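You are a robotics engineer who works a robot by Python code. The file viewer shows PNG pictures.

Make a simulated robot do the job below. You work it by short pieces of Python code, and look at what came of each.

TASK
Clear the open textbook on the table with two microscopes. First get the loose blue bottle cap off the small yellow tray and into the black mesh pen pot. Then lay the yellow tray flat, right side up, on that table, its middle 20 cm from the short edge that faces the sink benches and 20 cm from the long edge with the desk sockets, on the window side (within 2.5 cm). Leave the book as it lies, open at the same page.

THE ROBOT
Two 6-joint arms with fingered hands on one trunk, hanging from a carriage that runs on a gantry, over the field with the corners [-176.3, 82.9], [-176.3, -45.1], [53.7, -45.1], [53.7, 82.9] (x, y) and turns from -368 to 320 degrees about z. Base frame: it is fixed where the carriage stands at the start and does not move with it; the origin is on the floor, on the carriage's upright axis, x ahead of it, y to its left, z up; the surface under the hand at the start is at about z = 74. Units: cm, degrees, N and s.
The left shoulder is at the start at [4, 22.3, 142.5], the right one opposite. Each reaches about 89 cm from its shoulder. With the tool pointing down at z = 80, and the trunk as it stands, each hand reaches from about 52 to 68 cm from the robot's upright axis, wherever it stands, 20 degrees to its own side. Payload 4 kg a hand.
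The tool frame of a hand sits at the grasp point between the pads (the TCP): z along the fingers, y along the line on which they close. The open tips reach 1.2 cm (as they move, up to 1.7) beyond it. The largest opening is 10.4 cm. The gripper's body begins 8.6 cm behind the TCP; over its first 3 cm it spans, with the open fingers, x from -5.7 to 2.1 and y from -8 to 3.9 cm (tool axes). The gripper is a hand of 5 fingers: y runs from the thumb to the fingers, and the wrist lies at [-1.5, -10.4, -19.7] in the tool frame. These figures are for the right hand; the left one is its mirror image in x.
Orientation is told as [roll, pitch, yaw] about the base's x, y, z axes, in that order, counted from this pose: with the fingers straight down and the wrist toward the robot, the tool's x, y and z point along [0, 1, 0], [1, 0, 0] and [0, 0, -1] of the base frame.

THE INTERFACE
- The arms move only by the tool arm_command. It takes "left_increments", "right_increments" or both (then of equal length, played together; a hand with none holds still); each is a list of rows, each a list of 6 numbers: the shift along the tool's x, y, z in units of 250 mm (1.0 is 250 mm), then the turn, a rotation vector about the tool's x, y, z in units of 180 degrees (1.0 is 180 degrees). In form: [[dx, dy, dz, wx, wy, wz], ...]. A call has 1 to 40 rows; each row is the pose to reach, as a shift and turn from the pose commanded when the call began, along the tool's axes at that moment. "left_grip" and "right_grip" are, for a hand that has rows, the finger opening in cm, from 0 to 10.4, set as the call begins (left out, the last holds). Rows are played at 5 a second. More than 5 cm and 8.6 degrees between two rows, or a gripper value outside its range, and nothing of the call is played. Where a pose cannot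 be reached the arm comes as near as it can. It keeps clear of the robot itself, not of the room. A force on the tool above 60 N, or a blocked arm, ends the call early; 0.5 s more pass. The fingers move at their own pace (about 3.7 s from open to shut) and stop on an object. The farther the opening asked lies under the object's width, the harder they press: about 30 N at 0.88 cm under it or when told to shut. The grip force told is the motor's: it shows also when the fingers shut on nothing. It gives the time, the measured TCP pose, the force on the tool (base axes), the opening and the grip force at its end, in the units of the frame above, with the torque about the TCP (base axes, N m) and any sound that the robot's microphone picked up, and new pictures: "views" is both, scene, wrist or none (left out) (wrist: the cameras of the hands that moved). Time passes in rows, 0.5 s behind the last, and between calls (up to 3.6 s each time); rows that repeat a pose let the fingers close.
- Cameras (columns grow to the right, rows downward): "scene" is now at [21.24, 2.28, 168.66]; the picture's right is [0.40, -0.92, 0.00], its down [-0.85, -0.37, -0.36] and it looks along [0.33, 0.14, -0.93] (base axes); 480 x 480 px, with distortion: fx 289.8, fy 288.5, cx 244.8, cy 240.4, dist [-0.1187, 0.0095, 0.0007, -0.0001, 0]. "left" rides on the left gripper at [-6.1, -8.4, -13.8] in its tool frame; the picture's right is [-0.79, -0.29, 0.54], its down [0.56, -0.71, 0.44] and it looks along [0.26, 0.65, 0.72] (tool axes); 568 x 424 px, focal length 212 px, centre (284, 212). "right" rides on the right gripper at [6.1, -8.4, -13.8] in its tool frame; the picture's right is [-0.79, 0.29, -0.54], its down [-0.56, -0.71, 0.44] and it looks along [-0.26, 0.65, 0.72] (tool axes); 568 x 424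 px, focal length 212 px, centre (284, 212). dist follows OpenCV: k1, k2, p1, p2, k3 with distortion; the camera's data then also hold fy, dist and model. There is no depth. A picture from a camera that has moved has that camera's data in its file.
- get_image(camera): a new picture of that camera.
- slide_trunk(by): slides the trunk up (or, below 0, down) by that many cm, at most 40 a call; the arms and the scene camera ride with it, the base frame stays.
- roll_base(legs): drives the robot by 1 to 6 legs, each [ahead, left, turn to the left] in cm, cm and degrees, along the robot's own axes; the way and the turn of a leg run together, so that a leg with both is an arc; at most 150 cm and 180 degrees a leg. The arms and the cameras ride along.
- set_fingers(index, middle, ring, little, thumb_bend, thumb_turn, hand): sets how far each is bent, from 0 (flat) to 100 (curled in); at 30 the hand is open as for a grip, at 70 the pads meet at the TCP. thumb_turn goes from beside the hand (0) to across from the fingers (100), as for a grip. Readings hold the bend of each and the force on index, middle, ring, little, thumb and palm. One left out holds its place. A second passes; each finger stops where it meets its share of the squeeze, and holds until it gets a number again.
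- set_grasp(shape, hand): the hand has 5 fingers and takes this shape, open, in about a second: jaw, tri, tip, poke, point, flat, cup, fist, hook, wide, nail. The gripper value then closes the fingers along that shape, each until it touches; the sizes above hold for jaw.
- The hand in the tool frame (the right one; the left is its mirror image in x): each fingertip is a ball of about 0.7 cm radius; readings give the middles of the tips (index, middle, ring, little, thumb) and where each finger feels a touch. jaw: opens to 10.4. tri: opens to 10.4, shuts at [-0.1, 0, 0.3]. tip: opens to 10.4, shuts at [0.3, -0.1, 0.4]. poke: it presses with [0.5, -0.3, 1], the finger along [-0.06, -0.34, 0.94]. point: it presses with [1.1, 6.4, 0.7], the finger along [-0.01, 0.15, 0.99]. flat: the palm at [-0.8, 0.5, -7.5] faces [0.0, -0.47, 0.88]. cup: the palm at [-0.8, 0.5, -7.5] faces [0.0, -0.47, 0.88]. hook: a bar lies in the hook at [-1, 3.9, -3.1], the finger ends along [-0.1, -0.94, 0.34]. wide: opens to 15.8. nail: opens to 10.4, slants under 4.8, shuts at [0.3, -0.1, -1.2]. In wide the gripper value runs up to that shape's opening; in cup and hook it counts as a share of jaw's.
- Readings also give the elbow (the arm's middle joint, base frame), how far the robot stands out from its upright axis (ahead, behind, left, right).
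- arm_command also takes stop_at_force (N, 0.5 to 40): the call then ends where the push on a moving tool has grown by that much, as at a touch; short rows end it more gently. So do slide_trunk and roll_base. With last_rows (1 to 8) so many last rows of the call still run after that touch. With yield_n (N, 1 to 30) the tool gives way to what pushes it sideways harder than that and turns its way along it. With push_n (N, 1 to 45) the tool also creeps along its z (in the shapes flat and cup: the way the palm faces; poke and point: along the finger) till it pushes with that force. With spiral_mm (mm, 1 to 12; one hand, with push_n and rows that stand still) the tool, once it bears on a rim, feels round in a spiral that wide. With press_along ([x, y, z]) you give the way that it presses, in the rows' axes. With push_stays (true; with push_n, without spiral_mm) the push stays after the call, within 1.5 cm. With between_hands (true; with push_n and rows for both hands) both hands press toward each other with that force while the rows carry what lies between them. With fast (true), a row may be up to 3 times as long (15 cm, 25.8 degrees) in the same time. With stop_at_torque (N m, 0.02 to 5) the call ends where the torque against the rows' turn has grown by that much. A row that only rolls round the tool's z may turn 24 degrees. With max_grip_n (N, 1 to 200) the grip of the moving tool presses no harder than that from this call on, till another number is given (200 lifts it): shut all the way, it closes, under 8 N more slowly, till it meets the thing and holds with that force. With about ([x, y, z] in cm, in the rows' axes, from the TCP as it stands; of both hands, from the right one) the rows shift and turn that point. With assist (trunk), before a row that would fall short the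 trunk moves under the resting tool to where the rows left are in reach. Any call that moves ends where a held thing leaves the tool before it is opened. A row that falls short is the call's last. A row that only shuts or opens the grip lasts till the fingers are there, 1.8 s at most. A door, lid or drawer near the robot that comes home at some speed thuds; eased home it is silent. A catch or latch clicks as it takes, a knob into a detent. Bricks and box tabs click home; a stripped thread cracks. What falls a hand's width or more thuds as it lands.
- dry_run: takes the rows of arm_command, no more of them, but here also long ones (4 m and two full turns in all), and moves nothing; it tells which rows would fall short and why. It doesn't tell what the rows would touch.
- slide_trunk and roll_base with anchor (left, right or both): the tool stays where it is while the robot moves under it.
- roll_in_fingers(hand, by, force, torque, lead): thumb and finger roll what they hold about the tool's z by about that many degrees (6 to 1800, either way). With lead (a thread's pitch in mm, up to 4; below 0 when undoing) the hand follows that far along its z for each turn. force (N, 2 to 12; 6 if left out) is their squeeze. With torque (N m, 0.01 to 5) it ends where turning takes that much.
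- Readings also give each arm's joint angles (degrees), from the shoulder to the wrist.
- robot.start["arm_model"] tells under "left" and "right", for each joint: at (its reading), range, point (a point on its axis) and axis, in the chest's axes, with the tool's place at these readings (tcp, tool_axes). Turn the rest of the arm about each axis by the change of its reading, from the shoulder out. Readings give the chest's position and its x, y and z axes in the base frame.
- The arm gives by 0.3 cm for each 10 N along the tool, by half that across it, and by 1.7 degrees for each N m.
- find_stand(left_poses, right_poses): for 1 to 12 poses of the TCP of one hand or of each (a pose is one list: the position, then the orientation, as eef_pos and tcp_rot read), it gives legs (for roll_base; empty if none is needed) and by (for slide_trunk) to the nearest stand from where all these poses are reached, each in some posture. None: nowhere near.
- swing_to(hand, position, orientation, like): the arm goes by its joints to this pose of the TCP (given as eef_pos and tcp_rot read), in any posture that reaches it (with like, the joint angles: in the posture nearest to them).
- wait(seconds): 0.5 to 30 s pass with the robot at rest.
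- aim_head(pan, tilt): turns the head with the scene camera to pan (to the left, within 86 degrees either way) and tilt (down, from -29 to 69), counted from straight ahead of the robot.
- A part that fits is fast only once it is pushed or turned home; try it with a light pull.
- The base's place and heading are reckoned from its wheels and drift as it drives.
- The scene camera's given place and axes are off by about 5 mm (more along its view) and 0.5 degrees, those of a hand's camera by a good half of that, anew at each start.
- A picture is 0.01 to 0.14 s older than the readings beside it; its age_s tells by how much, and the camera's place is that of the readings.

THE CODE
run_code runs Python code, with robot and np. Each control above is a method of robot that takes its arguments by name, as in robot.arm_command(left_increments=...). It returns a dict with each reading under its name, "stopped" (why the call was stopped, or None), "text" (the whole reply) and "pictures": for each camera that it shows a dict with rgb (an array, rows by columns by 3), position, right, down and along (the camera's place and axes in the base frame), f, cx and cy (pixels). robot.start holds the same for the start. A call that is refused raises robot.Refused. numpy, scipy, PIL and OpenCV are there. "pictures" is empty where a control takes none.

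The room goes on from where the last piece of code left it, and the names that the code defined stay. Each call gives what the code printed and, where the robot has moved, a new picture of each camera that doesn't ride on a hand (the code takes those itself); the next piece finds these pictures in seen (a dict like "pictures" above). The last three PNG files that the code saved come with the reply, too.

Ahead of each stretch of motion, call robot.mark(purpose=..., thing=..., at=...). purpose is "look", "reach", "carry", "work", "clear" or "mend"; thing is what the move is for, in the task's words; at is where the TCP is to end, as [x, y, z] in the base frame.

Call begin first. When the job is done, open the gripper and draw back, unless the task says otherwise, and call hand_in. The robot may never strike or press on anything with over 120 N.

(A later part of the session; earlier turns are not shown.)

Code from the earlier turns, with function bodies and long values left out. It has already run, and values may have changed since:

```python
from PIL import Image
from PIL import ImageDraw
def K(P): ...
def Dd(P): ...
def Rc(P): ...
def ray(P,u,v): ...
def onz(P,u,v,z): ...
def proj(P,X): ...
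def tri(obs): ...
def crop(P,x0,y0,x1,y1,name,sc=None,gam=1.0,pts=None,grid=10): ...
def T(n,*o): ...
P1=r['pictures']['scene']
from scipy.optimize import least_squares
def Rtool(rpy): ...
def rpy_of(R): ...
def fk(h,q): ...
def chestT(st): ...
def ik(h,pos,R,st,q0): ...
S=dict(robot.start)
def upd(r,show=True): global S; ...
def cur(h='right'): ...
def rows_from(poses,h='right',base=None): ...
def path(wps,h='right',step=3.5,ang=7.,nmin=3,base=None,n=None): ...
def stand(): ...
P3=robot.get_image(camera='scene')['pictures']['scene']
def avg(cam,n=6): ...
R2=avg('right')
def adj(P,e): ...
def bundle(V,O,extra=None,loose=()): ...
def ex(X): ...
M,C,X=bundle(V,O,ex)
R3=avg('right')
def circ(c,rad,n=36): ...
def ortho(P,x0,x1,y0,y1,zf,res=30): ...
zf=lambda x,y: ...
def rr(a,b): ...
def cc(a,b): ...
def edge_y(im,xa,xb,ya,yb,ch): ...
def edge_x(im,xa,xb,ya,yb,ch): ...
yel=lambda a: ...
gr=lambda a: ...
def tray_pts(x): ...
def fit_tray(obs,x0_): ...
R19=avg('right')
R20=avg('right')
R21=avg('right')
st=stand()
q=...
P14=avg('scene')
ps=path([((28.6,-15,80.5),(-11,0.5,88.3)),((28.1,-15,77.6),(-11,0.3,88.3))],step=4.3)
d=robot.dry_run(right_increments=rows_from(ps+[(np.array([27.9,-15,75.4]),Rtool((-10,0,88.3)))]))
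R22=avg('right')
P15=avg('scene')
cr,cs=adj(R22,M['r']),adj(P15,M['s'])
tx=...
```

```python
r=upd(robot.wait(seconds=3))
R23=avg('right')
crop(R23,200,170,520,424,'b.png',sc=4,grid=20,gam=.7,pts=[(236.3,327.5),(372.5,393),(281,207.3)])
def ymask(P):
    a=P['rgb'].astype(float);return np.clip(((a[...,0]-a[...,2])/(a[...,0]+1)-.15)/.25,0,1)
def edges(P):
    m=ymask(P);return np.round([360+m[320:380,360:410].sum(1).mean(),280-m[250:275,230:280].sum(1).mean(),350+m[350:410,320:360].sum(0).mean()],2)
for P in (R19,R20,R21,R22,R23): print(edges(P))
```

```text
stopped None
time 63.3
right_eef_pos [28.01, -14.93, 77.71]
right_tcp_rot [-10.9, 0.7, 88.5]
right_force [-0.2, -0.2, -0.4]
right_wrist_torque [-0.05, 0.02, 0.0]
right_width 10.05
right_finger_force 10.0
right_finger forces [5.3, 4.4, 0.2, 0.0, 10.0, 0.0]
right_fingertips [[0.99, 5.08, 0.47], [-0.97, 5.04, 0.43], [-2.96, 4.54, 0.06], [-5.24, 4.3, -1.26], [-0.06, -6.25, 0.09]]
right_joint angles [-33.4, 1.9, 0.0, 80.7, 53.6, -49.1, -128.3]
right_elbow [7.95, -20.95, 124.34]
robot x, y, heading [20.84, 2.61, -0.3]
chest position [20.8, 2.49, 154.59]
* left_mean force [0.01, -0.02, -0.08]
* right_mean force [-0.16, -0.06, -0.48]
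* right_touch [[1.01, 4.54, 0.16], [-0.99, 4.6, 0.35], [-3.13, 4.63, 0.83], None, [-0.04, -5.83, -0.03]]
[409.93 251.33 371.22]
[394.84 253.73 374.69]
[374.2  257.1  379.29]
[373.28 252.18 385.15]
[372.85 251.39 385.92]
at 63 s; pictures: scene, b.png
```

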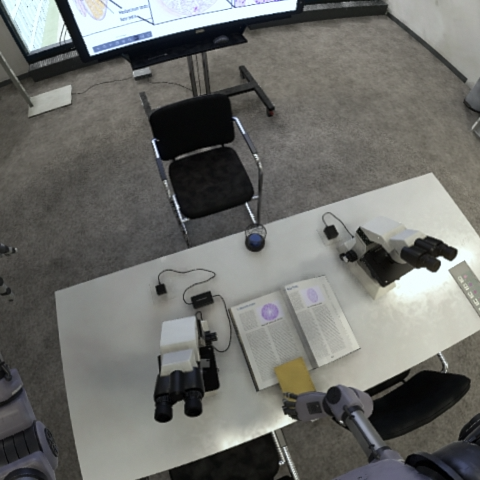

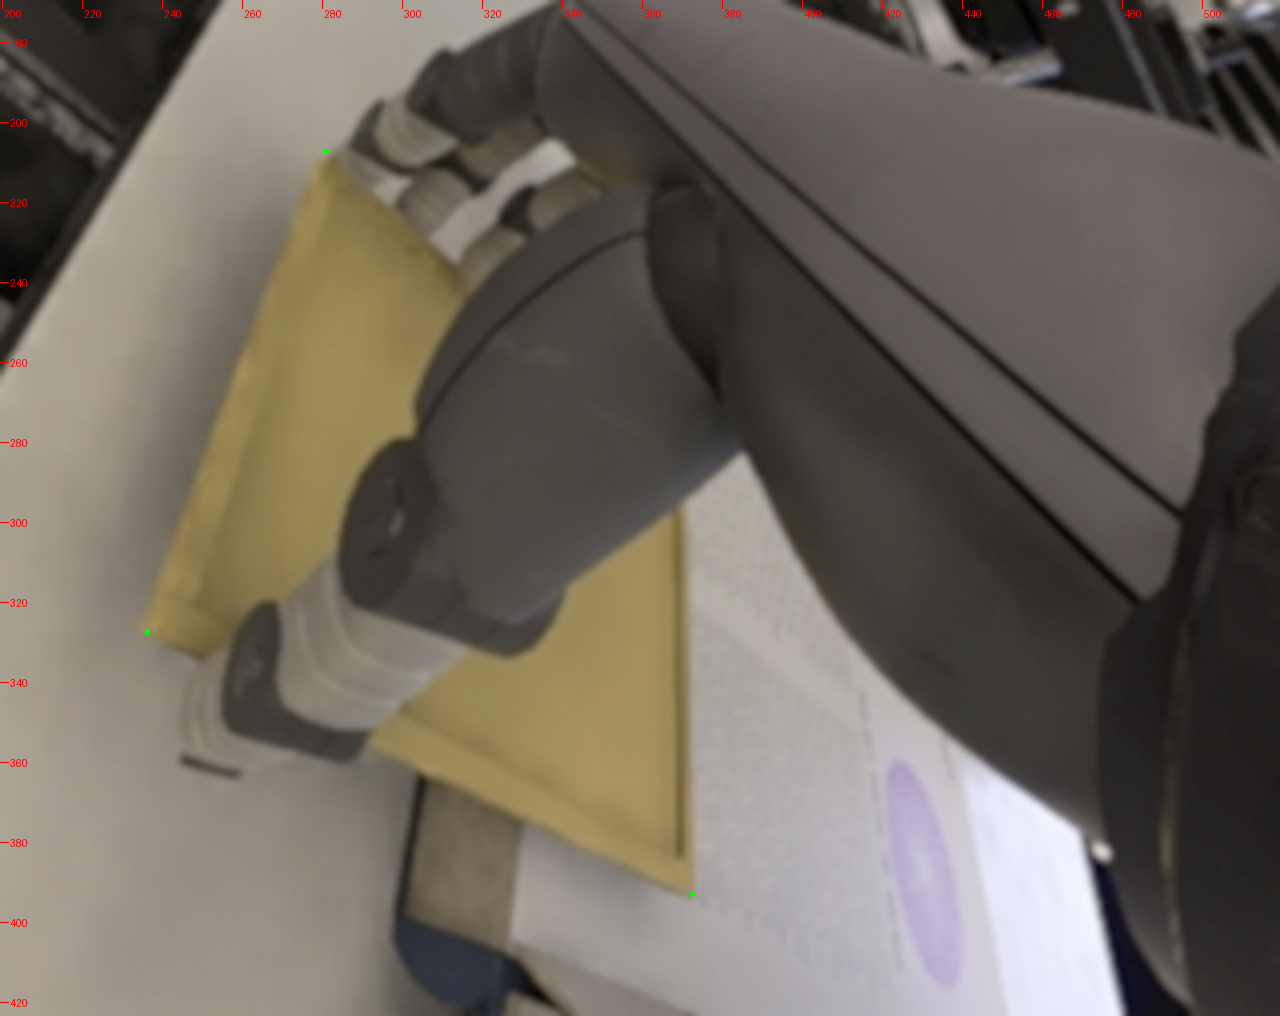

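```python
st=stand()
def show(ps,st,q):
    for p_,R_ in ps[::2]+ps[-1:]:
        q,e,pts=ik('right',p_,R_,st,q);c=np.array([p_+R_@[a,b_,0] for a in (2,-14) for b_ in (6,-6.5)])
        print(p_,q.round(0),round(e,2),pts[3].round(0),'x',c[:,0].min().round(),c[:,0].max().round(),'y',c[:,1].min().round(),c[:,1].max().round())
    return q
for end,yaw in (((37,-40,86),15),((31,-42,86),80)):
    ps=path([((29,-18,84.5),(-10,0,85)),(end,(-9,-1,yaw))],step=3,ang=6)
    q=show(ps,st,S['right_joint angles'])
    print(robot.dry_run(right_increments=rows_from(ps))['text'])
    st2=(27,-44.8,0,154.6);b=(ps[-1][0]+[27-st[0],-44.8-st[1],0],ps[-1][1])
    ps2=path([((75.5,-93,93),(-9,-3,0))],base=b,step=3,ang=6)
    q=show(ps2,st2,q)
    show([(np.array([75.5,-93,75.2]),ps2[-1][1])],(27,-44.8,0,140.6),q)
```

```text
[ 28.07 -15.12  78.27] [ -34.    2.    0.   83.   53.  -50. -127.] 0.0 [  8. -21. 124.] x 26.0 42.0 y -22.0 -9.0
[ 28.56 -16.65  82.71] [ -40.    5.    0.   95.   52.  -53. -119.] 0.0 [  5. -23. 126.] x 26.0 43.0 y -24.0 -11.0
[ 30.13 -21.31  85.08] [ -43.   13.    0.  100.   59.  -49. -109.] 0.0 [  4. -27. 128.] x 27.0 45.0 y -30.0 -15.0
[ 31.69 -25.72  85.57] [ -43.   19.    0.   99.   66.  -40. -101.] 0.0 [  5. -31. 129.] x 27.0 47.0 y -37.0 -19.0
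[ 33.02 -29.37  85.8 ] [-44.  23.   0.  98.  70. -32. -92.] 0.0 [  5. -33. 130.] x 28.0 48.0 y -43.0 -23.0
[ 34.24 -32.69  85.92] [-44.  26.   0.  97.  70. -24. -82.] 0.0 [  5. -35. 130.] x 28.0 48.0 y -47.0 -27.0
[ 35.41 -35.81  85.98] [-44.  26.   0.  95.  64. -17. -66.] 0.0 [  5. -35. 130.] x 29.0 48.0 y -51.0 -31.0
[ 36.55 -38.82  86.  ] [-43.  25.   0.  92.  47. -11. -43.] 0.0 [  6. -34. 130.] x 30.0 47.0 y -54.0 -35.0
[ 37. -40.  86.] [-42.  24.   0.  90.  38. -10. -30.] 0.0 [  6. -34. 129.] x 30.0 46.0 y -55.0 -37.0
[ 37. -40.  86.] [-42.  24.   0.  90.  38. -10. -30.] 0.0 [  6. -34. 129.] x 30.0 46.0 y -55.0 -37.0
every row is in reach
right fingertips at the last pose, as now bent (base frame): [[41.6, -38.0, 85.2], [42.1, -39.9, 85.7], [42.0, -41.9, 86.3], [42.3, -43.9, 87.9], [30.8, -41.9, 85.7]]
[ 43.76 -87.39  86.12] [-42.  24.   0.  90.  36. -10. -29.] 0.0 [ 12. -81. 129.] x 37.0 53.0 y -102.0 -84.0
[ 48.21 -88.18  87.09] [-37.  25.   0.  90.  29. -14. -19.] 0.0 [ 15. -81. 128.] x 41.0 57.0 y -103.0 -85.0
[ 53.78 -89.16  88.29] [-30.  25.   0.  89.  24. -19. -13.] 0.0 [ 18. -82. 126.] x 47.0 62.0 y -104.0 -86.0
[ 59.35 -90.14  89.5 ] [-23.  25.   0.  86.  23. -24. -10.] 0.0 [ 22. -82. 125.] x 53.0 67.0 y -105.0 -87.0
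[ 64.92 -91.13  90.71] [-14.  24.   0.  82.  22. -28.  -9.] 0.0 [ 26. -81. 123.] x 58.0 72.0 y -105.0 -89.0
[ 70.49 -92.11  91.91] [ -5.  23.   0.  76.  21. -32.  -9.] 0.0 [ 31. -81. 123.] x 64.0 77.0 y -106.0 -90.0
[ 74.94 -92.9   92.88] [  3.  22.   0.  69.  20. -33.  -9.] 0.0 [ 36. -80. 123.] x 68.0 81.0 y -107.0 -91.0
[ 75.5 -93.   93. ] [  4.  22.   0.  68.  19. -33.  -9.] 0.0 [ 36. -80. 123.] x 69.0 82.0 y -107.0 -91.0
[ 75.5 -93.   75.2] [  8.  20.   0.  57.  22. -26. -15.] 0.0 [ 39. -79. 109.] x 69.0 82.0 y -107.0 -91.0
[ 75.5 -93.   75.2] [  8.  20.   0.  57.  22. -26. -15.] 0.0 [ 39. -79. 109.] x 69.0 82.0 y -107.0 -91.0
[ 28.08 -15.06  78.24] [ -34.    2.    0.   82.   53.  -50. -127.] 0.0 [  8. -21. 124.] x 26.0 42.0 y -22.0 -9.0
[ 28.59 -16.37  82.41] [ -40.    4.    0.   94.   51.  -53. -119.] 0.0 [  5. -22. 126.] x 26.0 43.0 y -24.0 -10.0
[ 29.44 -20.65  85.02] [ -42.   12.    0.  100.   58.  -52. -113.] 0.0 [  4. -27. 128.] x 27.0 44.0 y -29.0 -14.0
[ 30.07 -26.09  85.59] [ -42.   22.    0.   98.   68.  -49. -112.] 0.0 [  5. -33. 129.] x 27.0 45.0 y -34.0 -20.0
[ 30.51 -31.56  85.86] [ -41.   31.    0.   94.   80.  -47. -116.] 0.0 [  7. -37. 130.] x 28.0 45.0 y -40.0 -25.0
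[ 30.81 -37.05  85.97] [ -39.   38.    0.   87.   93.  -48. -123.] 0.0 [ 10. -41. 132.] x 28.0 45.0 y -46.0 -31.0
[ 30.98 -41.45  86.  ] [ -37.   42.    0.   79.  101.  -51. -130.] 0.0 [ 12. -43. 132.] x 28.0 46.0 y -50.0 -35.0
[ 31. -42.  86.] [ -36.   42.    0.   78.  102.  -52. -131.] 0.0 [ 12. -43. 132.] x 28.0 46.0 y -51.0 -36.0
every row is in reach
right fingertips at the last pose, as now bent (base frame): [[30.9, -37.0, 85.2], [32.8, -37.4, 85.6], [34.6, -38.3, 86.3], [36.5, -38.9, 88.0], [29.9, -48.4, 85.6]]
[ 37.76 -89.34  86.1 ] [ -36.   42.    0.   78.  102.  -51. -130.] 0.0 [ 18. -90. 132.] x 35.0 52.0 y -98.0 -83.0
[ 42.27 -89.78  86.93] [ -34.   43.    0.   80.  102.  -46. -119.] 0.0 [ 19. -91. 132.] x 38.0 57.0 y -101.0 -83.0
[ 47.9  -90.33  87.96] [ -31.   43.    0.   82.   98.  -40. -104.] 0.0 [ 21. -90. 131.] x 43.0 63.0 y -103.0 -84.0
[ 53.53 -90.87  88.99] [-26.  41.   0.  84.  87. -35. -85.] 0.0 [ 22. -89. 130.] x 48.0 68.0 y -105.0 -85.0
[ 59.17 -91.42  90.01] [-21.  37.   0.  84.  71. -32. -64.] 0.0 [ 24. -88. 128.] x 53.0 72.0 y -107.0 -86.0
[ 64.8  -91.96  91.04] [-13.  32.   0.  82.  52. -32. -43.] 0.0 [ 27. -85. 125.] x 58.0 76.0 y -107.0 -88.0
[ 70.43 -92.51  92.07] [ -5.  26.   0.  76.  34. -33. -24.] 0.0 [ 31. -82. 124.] x 64.0 79.0 y -107.0 -89.0
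[ 74.94 -92.95  92.9 ] [  3.  22.   0.  69.  21. -33. -11.] 0.0 [ 36. -80. 123.] x 68.0 81.0 y -107.0 -91.0
[ 75.5 -93.   93. ] [  4.  22.   0.  68.  19. -33.  -9.] 0.0 [ 36. -80. 123.] x 69.0 82.0 y -107.0 -91.0
[ 75.5 -93.   75.2] [  8.  20.   0.  57.  22. -26. -15.] 0.0 [ 39. -79. 109.] x 69.0 82.0 y -107.0 -91.0
[ 75.5 -93.   75.2] [  8.  20.   0.  57.  22. -26. -15.] 0.0 [ 39. -79. 109.] x 69.0 82.0 y -107.0 -91.0
at 63 s; pictures: scene
```

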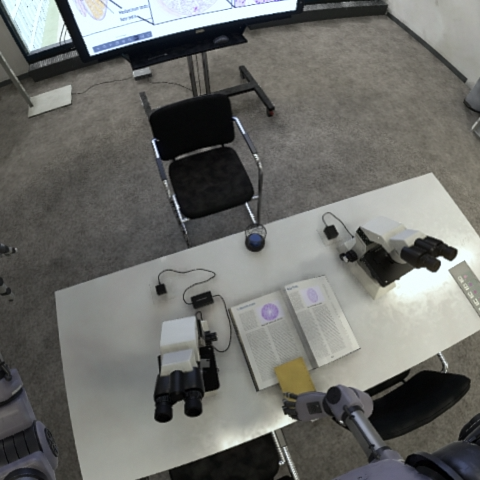

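```python
robot.mark(purpose='carry',thing='yellow tray',at=[75.6,-92.7,75.3])
ps=path([((28.6,-18,84.8),(-10,0,86)),((30.2,-42,86.5),(-9,-1,80))],step=3,ang=6)
d=robot.dry_run(right_increments=rows_from(ps));assert 'every row' in d['text']
r=upd(robot.arm_command(right_increments=rows_from(ps)))
R24=avg('right');e=edges(R24);print(e)
crop(R24,0,0,568,424,'a.png',sc=2,grid=40,gam=.7,pts=[(236.3,327.5),(372.5,393),(281,207.3)])
assert r['stopped'] is None and abs(e[0]-373)<4 and r['right_finger_force']>7
r=upd(robot.roll_base(legs=[[0,-36,0],[6.5,-11.2,0]]))
R25=avg('right');print(edges(R25));P16=avg('scene')
crop(R25,0,0,568,424,'b.png',sc=2,grid=40,gam=.7,pts=[(236.3,327.5),(372.5,393),(281,207.3)])
crop(P16,0,0,480,480,'c.png',sc=3,grid=40,gam=.8,pts=proj(adj(P16,M['s']),list(X.values())))
```

```text
stopped stopped in row 14 (right hand): the held thing left the tool; the commanded pose is now the measured one
time 66.8
right_eef_pos [30.03, -42.14, 86.32]
right_tcp_rot [-9.3, -1.4, 79.7]
right_force [0.2, -0.2, -0.2]
right_wrist_torque [-0.01, -0.02, 0.0]
right_width 8.84
right_finger_force 0.4
right_finger forces [0.1, 0.0, 0.0, 0.1, 0.0, 0.0]
right_fingertips [[0.93, 4.92, 0.55], [-0.97, 5.04, 0.43], [-3.06, 5.1, -0.04], [-5.21, 4.82, -1.53], [-0.02, -5.64, 0.22]]
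right_joint angles [-37.8, 43.0, 0.0, 78.3, 104.5, -50.6, -132.2]
right_elbow [11.6, -43.27, 132.74]
robot x, y, heading [20.84, 2.6, -0.3]
chest position [20.8, 2.48, 154.59]
* right joints allow a turn about the tool's z of [60.0, -90.0]
* stopped in row 14 (right hand) the held thing left the tool; the commanded pose is now the measured one
[360.   248.81 350.  ]
Traceback (most recent call last):
  File "code44", line 8, in <module>
    assert r['stopped'] is None and abs(e[0]-373)<4 and r['right_finger_force']>7
           ^^^^^^^^^^^^^^^^^^^^^^^^^^^^^^^^^^^^^^^^^^^^^^^^^^^^^^^^^^^^^^^^^^^^^^
AssertionError
at 67 s; pictures: scene, a.png
```

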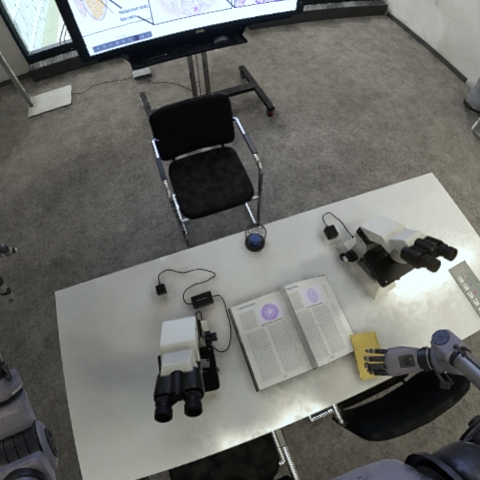

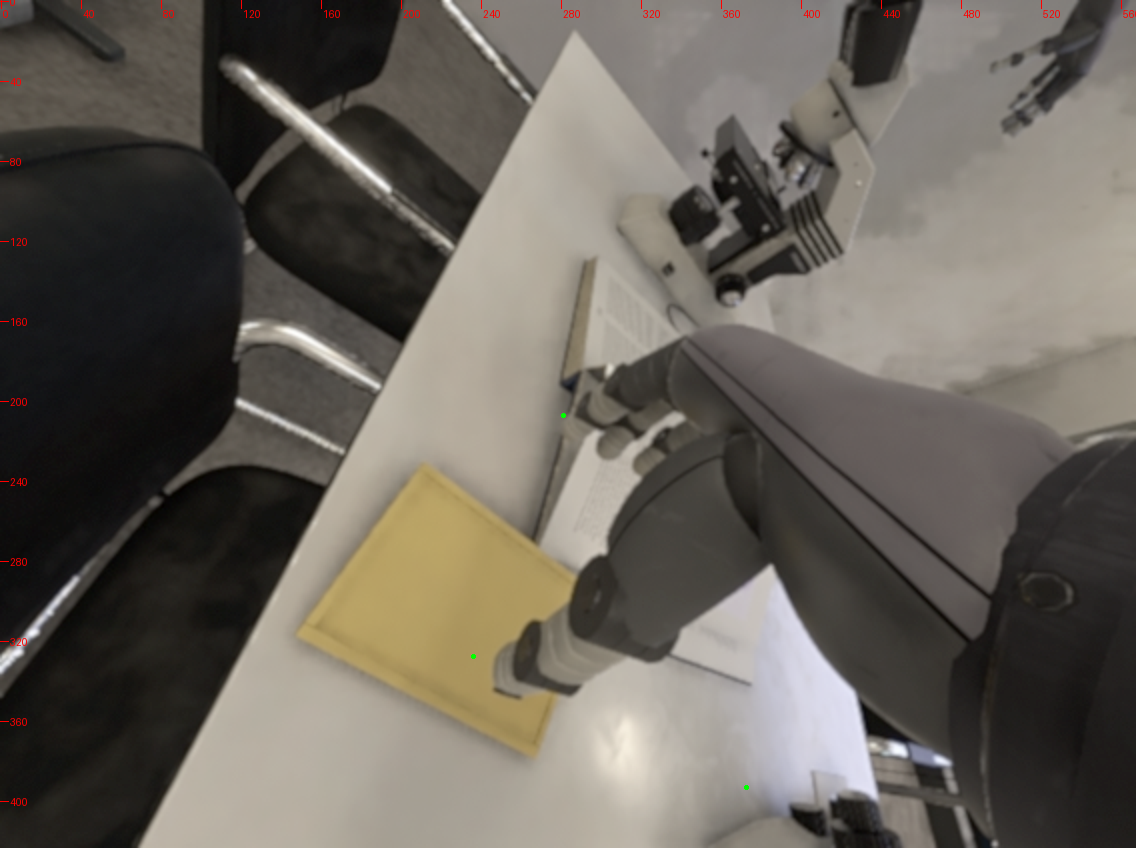

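```python
P16=avg('scene');R25=avg('right');print(edges(R25))
crop(R25,130,215,390,400,'a.png',sc=5,gam=.8)
crop(P16,330,315,410,395,'b.png',sc=12,gam=.9)
```

```text
[360.   248.84 350.  ]
at 67 s; pictures: a.png, b.png
```

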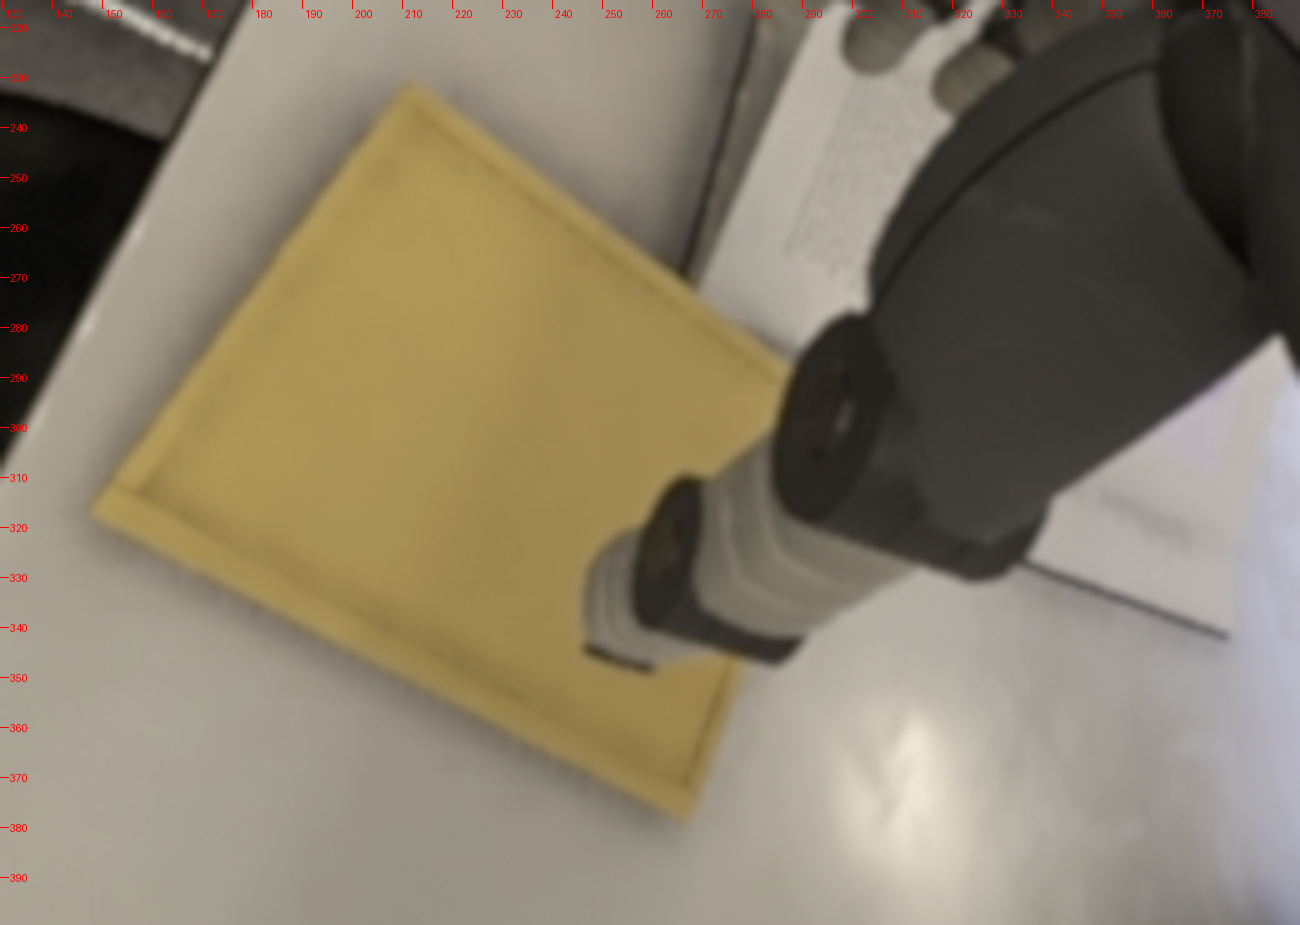

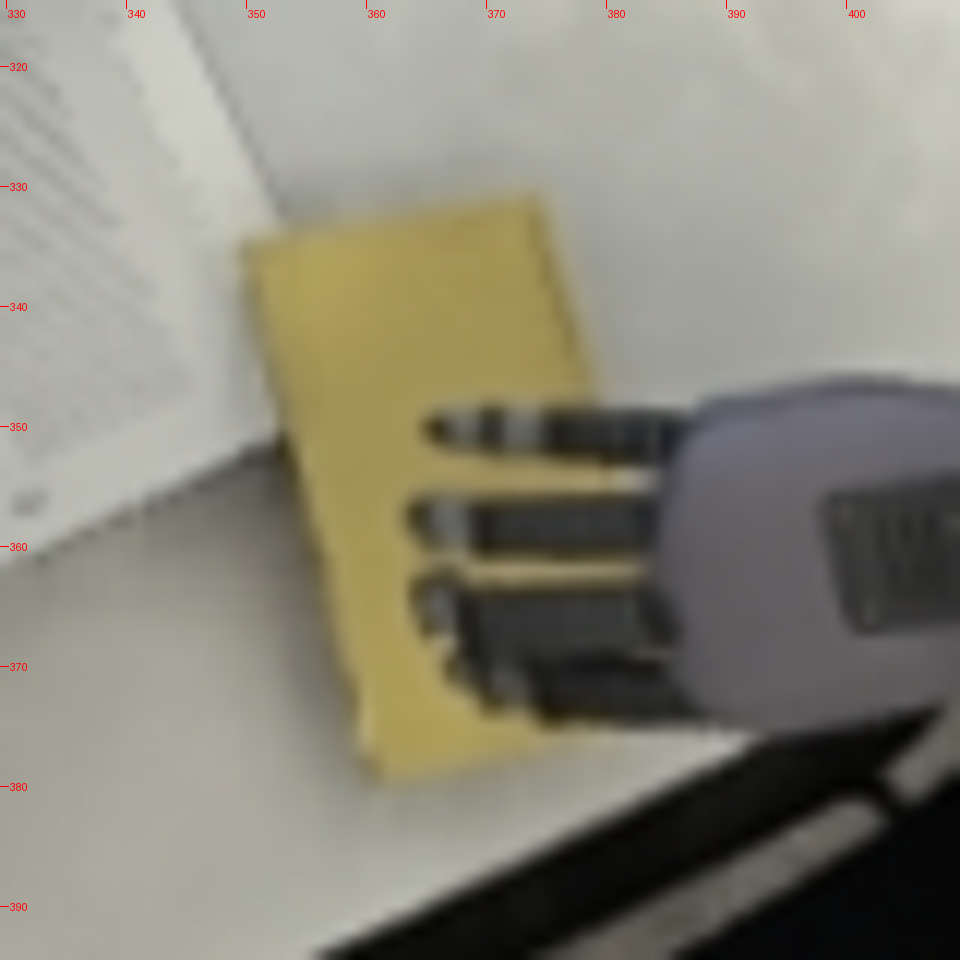

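```python
cr,cs=adj(R25,M['r']),adj(P16,M['s'])
tx=fit_tray([(cr,'NRb',(146.7,317)),(cr,'FRb',(267.3,379.7)),(cr,'NL',(211.7,230)),(cs,'FL',(349.2,334.6)),(cs,'FR',(375,330.3)),(cs,'NL',(360.2,380.5))],[33,-44,75,5,0,-10])
for k,v in tray_pts(tx).items(): print(k,v)
print('table edge',onz(cr,130,309,74.1),onz(cr,177,215,74.1))
print('book edge',onz(cr,266,269,74.3),onz(cr,281,220,74.3),onz(cr,375,342,74.6),onz(cr,335,327,74.6))
a=P14['rgb'].astype(float);b_=P16['rgb'].astype(float)
Image.fromarray(np.hstack([P14['rgb'][260:400,215:395],P16['rgb'][260:400,215:395],np.clip(128+(b_-a)[260:400,215:395]*2,0,255).astype(np.uint8)])).resize((1620,420),Image.BICUBIC).save('a.png')
```

```text
tray [ 33.46 -43.78  74.8    1.92   1.24 -12.17] res [ 0.3 -0.3 -0.1 -0.2 -0.4  0.1  0.4  0.1  0.4 -0.2  0.8 -1.1]
NL [ 26.98 -37.16  75.69]
NLb [ 26.97 -37.14  75.14]
NR [ 24.81 -47.17  75.34]
NRb [ 24.8  -47.15  74.79]
FL [ 42.12 -40.42  75.35]
FLb [ 42.12 -40.4   74.8 ]
FR [ 39.96 -50.44  75.01]
FRb [ 39.95 -50.42  74.46]
table edge [ 23.35 -46.82  74.1 ] [ 23.05 -36.56  74.1 ]
book edge [ 36.83 -38.1   74.3 ] [ 37.88 -28.91  74.3 ] [ 65.43 -42.49  74.6 ] [ 52.63 -42.41  74.6 ]
at 67 s; pictures: a.png
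```

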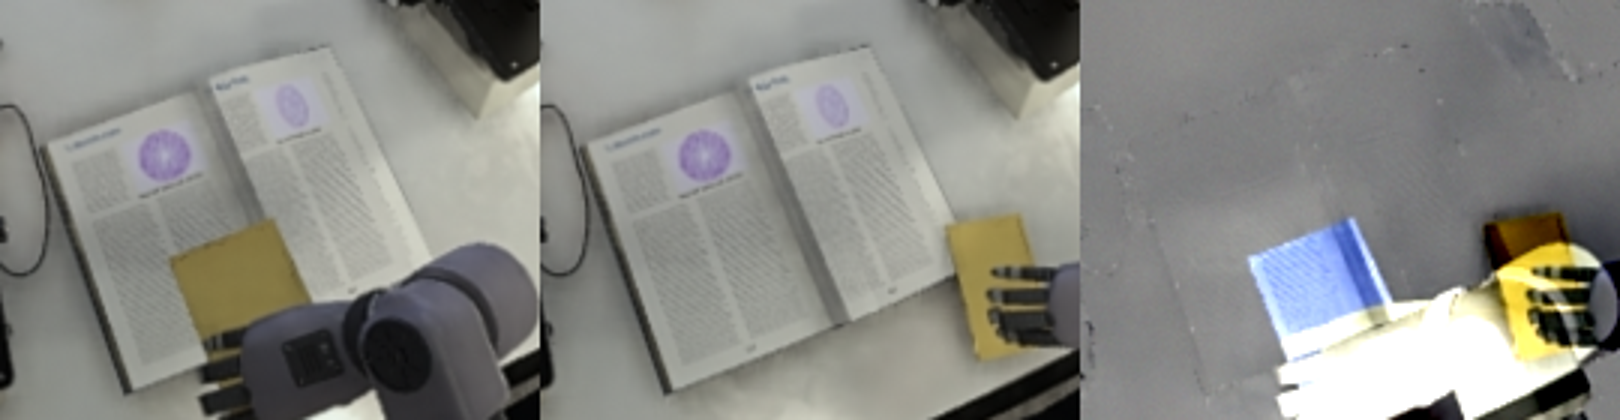

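```python
from scipy.ndimage import map_coordinates, gaussian_filter
from scipy.spatial import ConvexHull
def outline(P,Cc,x,w=5):
    a=P['rgb'].astype(float);m=gaussian_filter(a[...,0]-a[...,2],.5);sat=gaussian_filter((a[...,0]-a[...,2])/(a[...,0]+1),.5);g=a.mean(-1)
    uv=proj(Cc,list(tray_pts(x).values()));h=uv[ConvexHull(uv).vertices];c=h.mean(0);out=[]
    for A,B in zip(h,np.roll(h,-1,0)):
        L=np.linalg.norm(B-A)
        if L<14: continue
        t=(B-A)/L;n=np.array([t[1],-t[0]]);n*=np.sign(n@(A-c))
        for s in np.arange(4,L-4,max(2,L/30)):
            d=np.linspace(-w,w,8*w+1);pts=A+s*t+d[:,None]*n
            if pts.min()<0 or pts[:,0].max()>a.shape[1]-1 or pts[:,1].max()>a.shape[0]-1: continue
            v=map_coordinates(m,pts[:,::-1].T,order=1);sv=map_coordinates(sat,pts[:,::-1].T,order=1);gv=map_coordinates(g,pts[:,::-1].T,order=1)
            if sv[0]<.33 or sv[-1]>.2 or gv[-1]<.8*gv[0]: continue
            th=(v[:4].mean()+v[-4:].mean())/2;i=np.argmax(v<th)
            out.append(pts[i-1]+(pts[i]-pts[i-1])*(v[i-1]-th)/(v[i-1]-v[i]))
    return np.array(out)
def sdist(Cc,x,pts):
    uv=proj(Cc,list(tray_pts(x).values()));E=ConvexHull(uv).equations
    return (pts@E[:,:2].T+E[:,2]).max(1)
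def fit_outline(views,x,prior=None,its=2):
    for it in range(its):
        pts=[outline(P,Cc,x,w) for P,Cc,w in views]
        def f(z):
            res=[]
            for i,((P,Cc,w),q) in enumerate(zip(views,pts)):
                sh=z[6+2*(i-1):8+2*(i-1)] if i else np.zeros(2)
                res.append(sdist(Cc,z[:6],q+sh)/.4)
            res.append(z[6:]/1.0)
            if prior: res.append(prior(z[:6]))
            return np.concatenate(res)
        s=least_squares(f,np.r_[x,np.zeros(2*(len(views)-1))],loss='cauchy');x=s.x[:6]
    print('tray',s.x,'rms',np.sqrt(np.median(s.fun**2))*.4,[len(q) for q in pts],'cost',s.cost);return x,pts
for ini in (tx,np.array([33.2,-44,75,10,0,-12])):
    t2,pts=fit_outline([(R25,cr,6),(P16,cs,3)],ini,its=3)
    print({k:v for k,v in tray_pts(t2).items() if k.endswith('b')})
crop(R25,130,215,390,400,'a.png',sc=5,gam=.8,pts=np.r_[pts[0],proj(cr,list(tray_pts(t2).values()))])
# check the size on an earlier, well seen picture
t3,_=fit_outline([(R2,adj(R2,M['r']),6),(P3,adj(P3,M['s']),3),(R3,adj(R3,M['r']),6)],np.array([41.3,-14.75,76.6,-2,0,0]))
```

```text
tray [ 33.56 -43.76  74.62   8.19   0.75 -11.97  -0.13  -0.33] rms 0.10613760535888904 [73, 35] cost 14.484766969200626
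{'NLb': array([ 27.04, -37.19,  75.45]), 'NRb': array([ 24.92, -47.11,  73.99]), 'FLb': array([ 42.21, -40.4 ,  75.25]), 'FRb': array([ 40.08, -50.32,  73.79])}
tray [ 33.56 -43.76  74.62   8.19   0.75 -11.97  -0.13  -0.33] rms 0.10574776020827359 [73, 35] cost 14.489351444626031
{'NLb': array([ 27.04, -37.19,  75.45]), 'NRb': array([ 24.92, -47.11,  73.99]), 'FLb': array([ 42.21, -40.4 ,  75.25]), 'FRb': array([ 40.08, -50.32,  73.79])}
tray [ 41.37 -14.74  76.62  -1.83   0.06   0.11  -0.    -0.29   0.43   0.52] rms 0.08428881248930382 [94, 62, 76] cost 11.08847478977458
at 67 s; pictures: a.png
```

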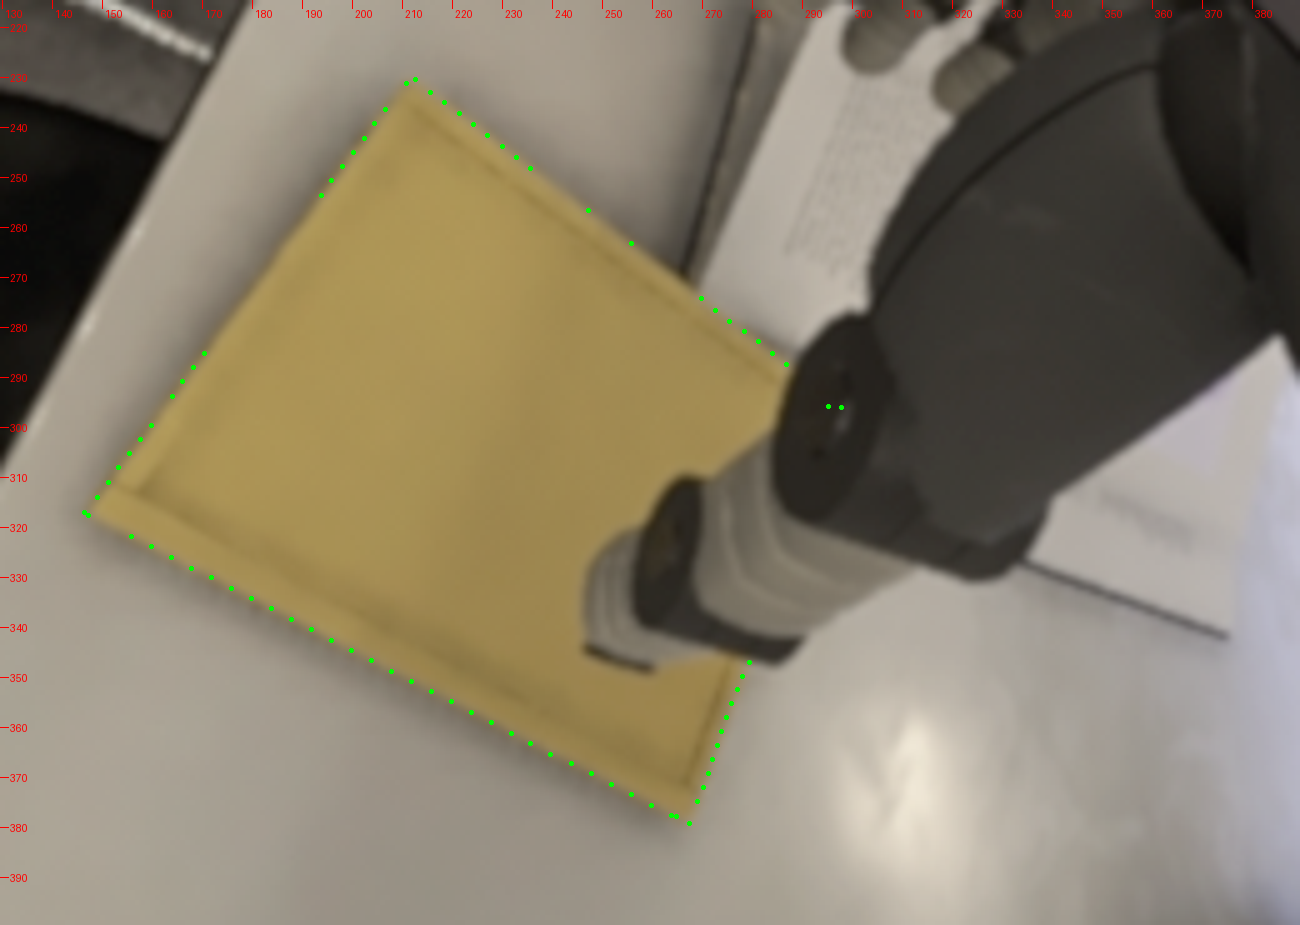

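```python
tx=t2
def chk(p_,o,st,q):
    q,e,pts=ik('right',p_,Rtool(o),st,q);print('  ',p_,o,st,q.round(0),round(e,2),'elb',pts[3].round(0),'wr',pts[5].round(0));return q
for yaw in (20,35,50):
    print(yaw);q=S['right_joint angles']
    q=chk((30,-42,86.3),(-9,-1,80),(20.8,-12.3,0,154.6),q)
    q=chk((32,-43,80),(-4,0,(80+yaw-12)/2),(20.8,-12.3,0,154.6),q)
    q=chk((33,-43.8,76.5),(0,0,yaw-12),(20.8,-12.3,0,154.6),q)
    q=chk((34.5,-49.3,75.3),(0,0,yaw),(20.8,-12.3,0,154.6),q)
    for z in (148,142,136.6): q=chk((41,-81.8,75.3),(0,0,yaw),(27.3,-44.8,0,z),q)
    for p_ in ((50,-81.8,75.3),(59,-82.5,75.3),(75,-98.5,75.3)): q=chk(p_,(0,0,yaw),(27.3,-44.8,0,136.6),q)
c14=adj(P16,M['s'])
im=ortho(c14,15,105,-130,-30,lambda x,y:74.1+0*y,res=12);I=Image.fromarray(im);d=ImageDraw.Draw(I)
for x in range(20,105,10): d.text((2,(105-x)*12-5),str(x),fill='red')
for y in range(-120,-30,10): d.text(((-30-y)*12-8,2),str(y),fill='red')
for cx_,cy_ in ((35,-49.3),(37,-70),(41.5,-81.8),(59.5,-82.5),(75.5,-98.5)):
    d.rectangle([(-30-cy_-5.1)*12,(105-cx_-7.75)*12,(-30-cy_+5.1)*12,(105-cx_+7.75)*12],outline='lime')
I.save('a.png')
im=ortho(adj(P1,M['s']),15,105,-130,-30,lambda x,y:74.1+0*y,res=12);I=Image.fromarray(im);d=ImageDraw.Draw(I)
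for cx_,cy_ in ((35,-49.3),(37,-70),(41.5,-81.8),(59.5,-82.5),(75.5,-98.5)):
    d.rectangle([(-30-cy_-5.1)*12,(105-cx_-7.75)*12,(-30-cy_+5.1)*12,(105-cx_+7.75)*12],outline='lime')
I.save('b.png')
```

```text
20
   (30, -42, 86.3) (-9, -1, 80) (20.8, -12.3, 0, 154.6) [ -44.   25.    0.   99.   71.  -48. -111.] 0.0 elb [  5. -49. 130.] wr [ 27. -52. 106.]
   (32, -43, 80) (-4, 0, 44.0) (20.8, -12.3, 0, 154.6) [-37.  18.   0.  84.  74. -29. -93.] 0.0 elb [  7. -45. 127.] wr [ 25. -50. 100.]
   (33, -43.8, 76.5) (0, 0, 8) (20.8, -12.3, 0, 154.6) [-33.  11.   0.  74.  70.  -9. -65.] 0.0 elb [  9. -41. 125.] wr [ 23. -47.  96.]
   (34.5, -49.3, 75.3) (0, 0, 20) (20.8, -12.3, 0, 154.6) [-25.  21.   0.  61. 102. -22. -99.] 0.0 elb [ 14. -47. 124.] wr [ 25. -54.  95.]
   (41, -81.8, 75.3) (0, 0, 20) (27.3, -44.8, 0, 148) [-38.  23.   0.  85.  71. -18. -64.] 0.0 elb [ 14. -81. 121.] wr [ 32. -87.  95.]
   (41, -81.8, 75.3) (0, 0, 20) (27.3, -44.8, 0, 142) [-47.  26.   0. 100.  52. -18. -40.] 0.0 elb [ 11. -82. 119.] wr [ 32. -87.  95.]
   (41, -81.8, 75.3) (0, 0, 20) (27.3, -44.8, 0, 136.6) [-55.  31.   0. 110.  37. -17. -21.] 0.0 elb [  9. -85. 117.] wr [ 32. -87.  95.]
   (50, -81.8, 75.3) (0, 0, 20) (27.3, -44.8, 0, 136.6) [-41.  29.   0. 108.  37. -29. -20.] 0.0 elb [ 14. -84. 112.] wr [ 41. -87.  95.]
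   (59, -82.5, 75.3) (0, 0, 20) (27.3, -44.8, 0, 136.6) [-26.  27.   0. 101.  39. -39. -23.] 0.0 elb [ 21. -83. 108.] wr [ 50. -87.  95.]
   (75, -98.5, 75.3) (0, 0, 20) (27.3, -44.8, 0, 136.6) [ 19.  34.   0.  46.  67. -48. -61.] 0.0 elb [ 43. -86. 110.] wr [  66. -103.   95.]
35
   (30, -42, 86.3) (-9, -1, 80) (20.8, -12.3, 0, 154.6) [ -44.   25.    0.   99.   71.  -48. -111.] 0.0 elb [  5. -49. 130.] wr [ 27. -52. 106.]
   (32, -43, 80) (-4, 0, 51.5) (20.8, -12.3, 0, 154.6) [-36.  19.   0.  83.  75. -34. -99.] 0.0 elb [  8. -46. 126.] wr [ 26. -51. 100.]
   (33, -43.8, 76.5) (0, 0, 23) (20.8, -12.3, 0, 154.6) [-32.  15.   0.  73.  83. -19. -86.] 0.0 elb [ 10. -44. 125.] wr [ 24. -49.  96.]
   (34.5, -49.3, 75.3) (0, 0, 35) (20.8, -12.3, 0, 154.6) [ -22.   23.    0.   58.   99.  -33. -108.] 0.0 elb [ 16. -48. 124.] wr [ 27. -57.  95.]
   (41, -81.8, 75.3) (0, 0, 35) (27.3, -44.8, 0, 148) [-36.  27.   0.  83.  82. -28. -82.] 0.0 elb [ 16. -83. 121.] wr [ 33. -89.  95.]
   (41, -81.8, 75.3) (0, 0, 35) (27.3, -44.8, 0, 142) [-46.  32.   0.  99.  71. -25. -64.] 0.0 elb [ 13. -85. 119.] wr [ 33. -89.  95.]
   (41, -81.8, 75.3) (0, 0, 35) (27.3, -44.8, 0, 136.6) [-54.  38.   0. 111.  60. -21. -47.] 0.0 elb [ 11. -88. 118.] wr [ 33. -89.  95.]
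   (50, -81.8, 75.3) (0, 0, 35) (27.3, -44.8, 0, 136.6) [-40.  35.   0. 107.  56. -33. -42.] 0.0 elb [ 16. -87. 113.] wr [ 42. -89.  95.]
   (59, -82.5, 75.3) (0, 0, 35) (27.3, -44.8, 0, 136.6) [-23.  31.   0.  99.  55. -44. -44.] 0.0 elb [ 22. -85. 108.] wr [ 51. -90.  95.]
   (75, -98.5, 75.3) (0, 0, 35) (27.3, -44.8, 0, 136.6) [ 35.  33.   0.  21.  72. -57. -91.] 0.41 elb [ 50. -86. 115.] wr [  67. -105.   95.]
50
   (30, -42, 86.3) (-9, -1, 80) (20.8, -12.3, 0, 154.6) [ -44.   25.    0.   99.   71.  -48. -111.] 0.0 elb [  5. -49. 130.] wr [ 27. -52. 106.]
   (32, -43, 80) (-4, 0, 59.0) (20.8, -12.3, 0, 154.6) [ -34.   20.    0.   82.   75.  -39. -103.] 0.0 elb [  9. -46. 126.] wr [ 27. -52. 100.]
   (33, -43.8, 76.5) (0, 0, 38) (20.8, -12.3, 0, 154.6) [-29.  18.   0.  71.  84. -30. -98.] 0.0 elb [ 12. -45. 124.] wr [ 26. -51.  96.]
   (34.5, -49.3, 75.3) (0, 0, 50) (20.8, -12.3, 0, 154.6) [ -18.   24.    0.   53.   93.  -43. -116.] 0.0 elb [ 18. -48. 124.] wr [ 29. -58.  95.]
   (41, -81.8, 75.3) (0, 0, 50) (27.3, -44.8, 0, 148) [-33.  28.   0.  81.  84. -39. -95.] 0.0 elb [ 18. -83. 121.] wr [ 35. -91.  95.]
   (41, -81.8, 75.3) (0, 0, 50) (27.3, -44.8, 0, 142) [-43.  35.   0.  97.  79. -35. -80.] 0.0 elb [ 14. -87. 119.] wr [ 35. -91.  95.]
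   (41, -81.8, 75.3) (0, 0, 50) (27.3, -44.8, 0, 136.6) [-52.  44.   0. 110.  75. -29. -68.] 0.0 elb [ 14. -91. 119.] wr [ 35. -91.  95.]
   (50, -81.8, 75.3) (0, 0, 50) (27.3, -44.8, 0, 136.6) [-36.  39.   0. 105.  69. -42. -62.] 0.0 elb [ 18. -89. 113.] wr [ 44. -91.  95.]
   (59, -82.5, 75.3) (0, 0, 50) (27.3, -44.8, 0, 136.6) [-19.  34.   0.  96.  66. -53. -62.] 0.0 elb [ 25. -86. 109.] wr [ 53. -91.  95.]
   (75, -98.5, 75.3) (0, 0, 50) (27.3, -44.8, 0, 136.6) [  36.   34.    0.   21.   69.  -65. -101.] 2.22 elb [ 51. -86. 115.] wr [  68. -106.   96.]
at 67 s; pictures: a.png, b.png
```

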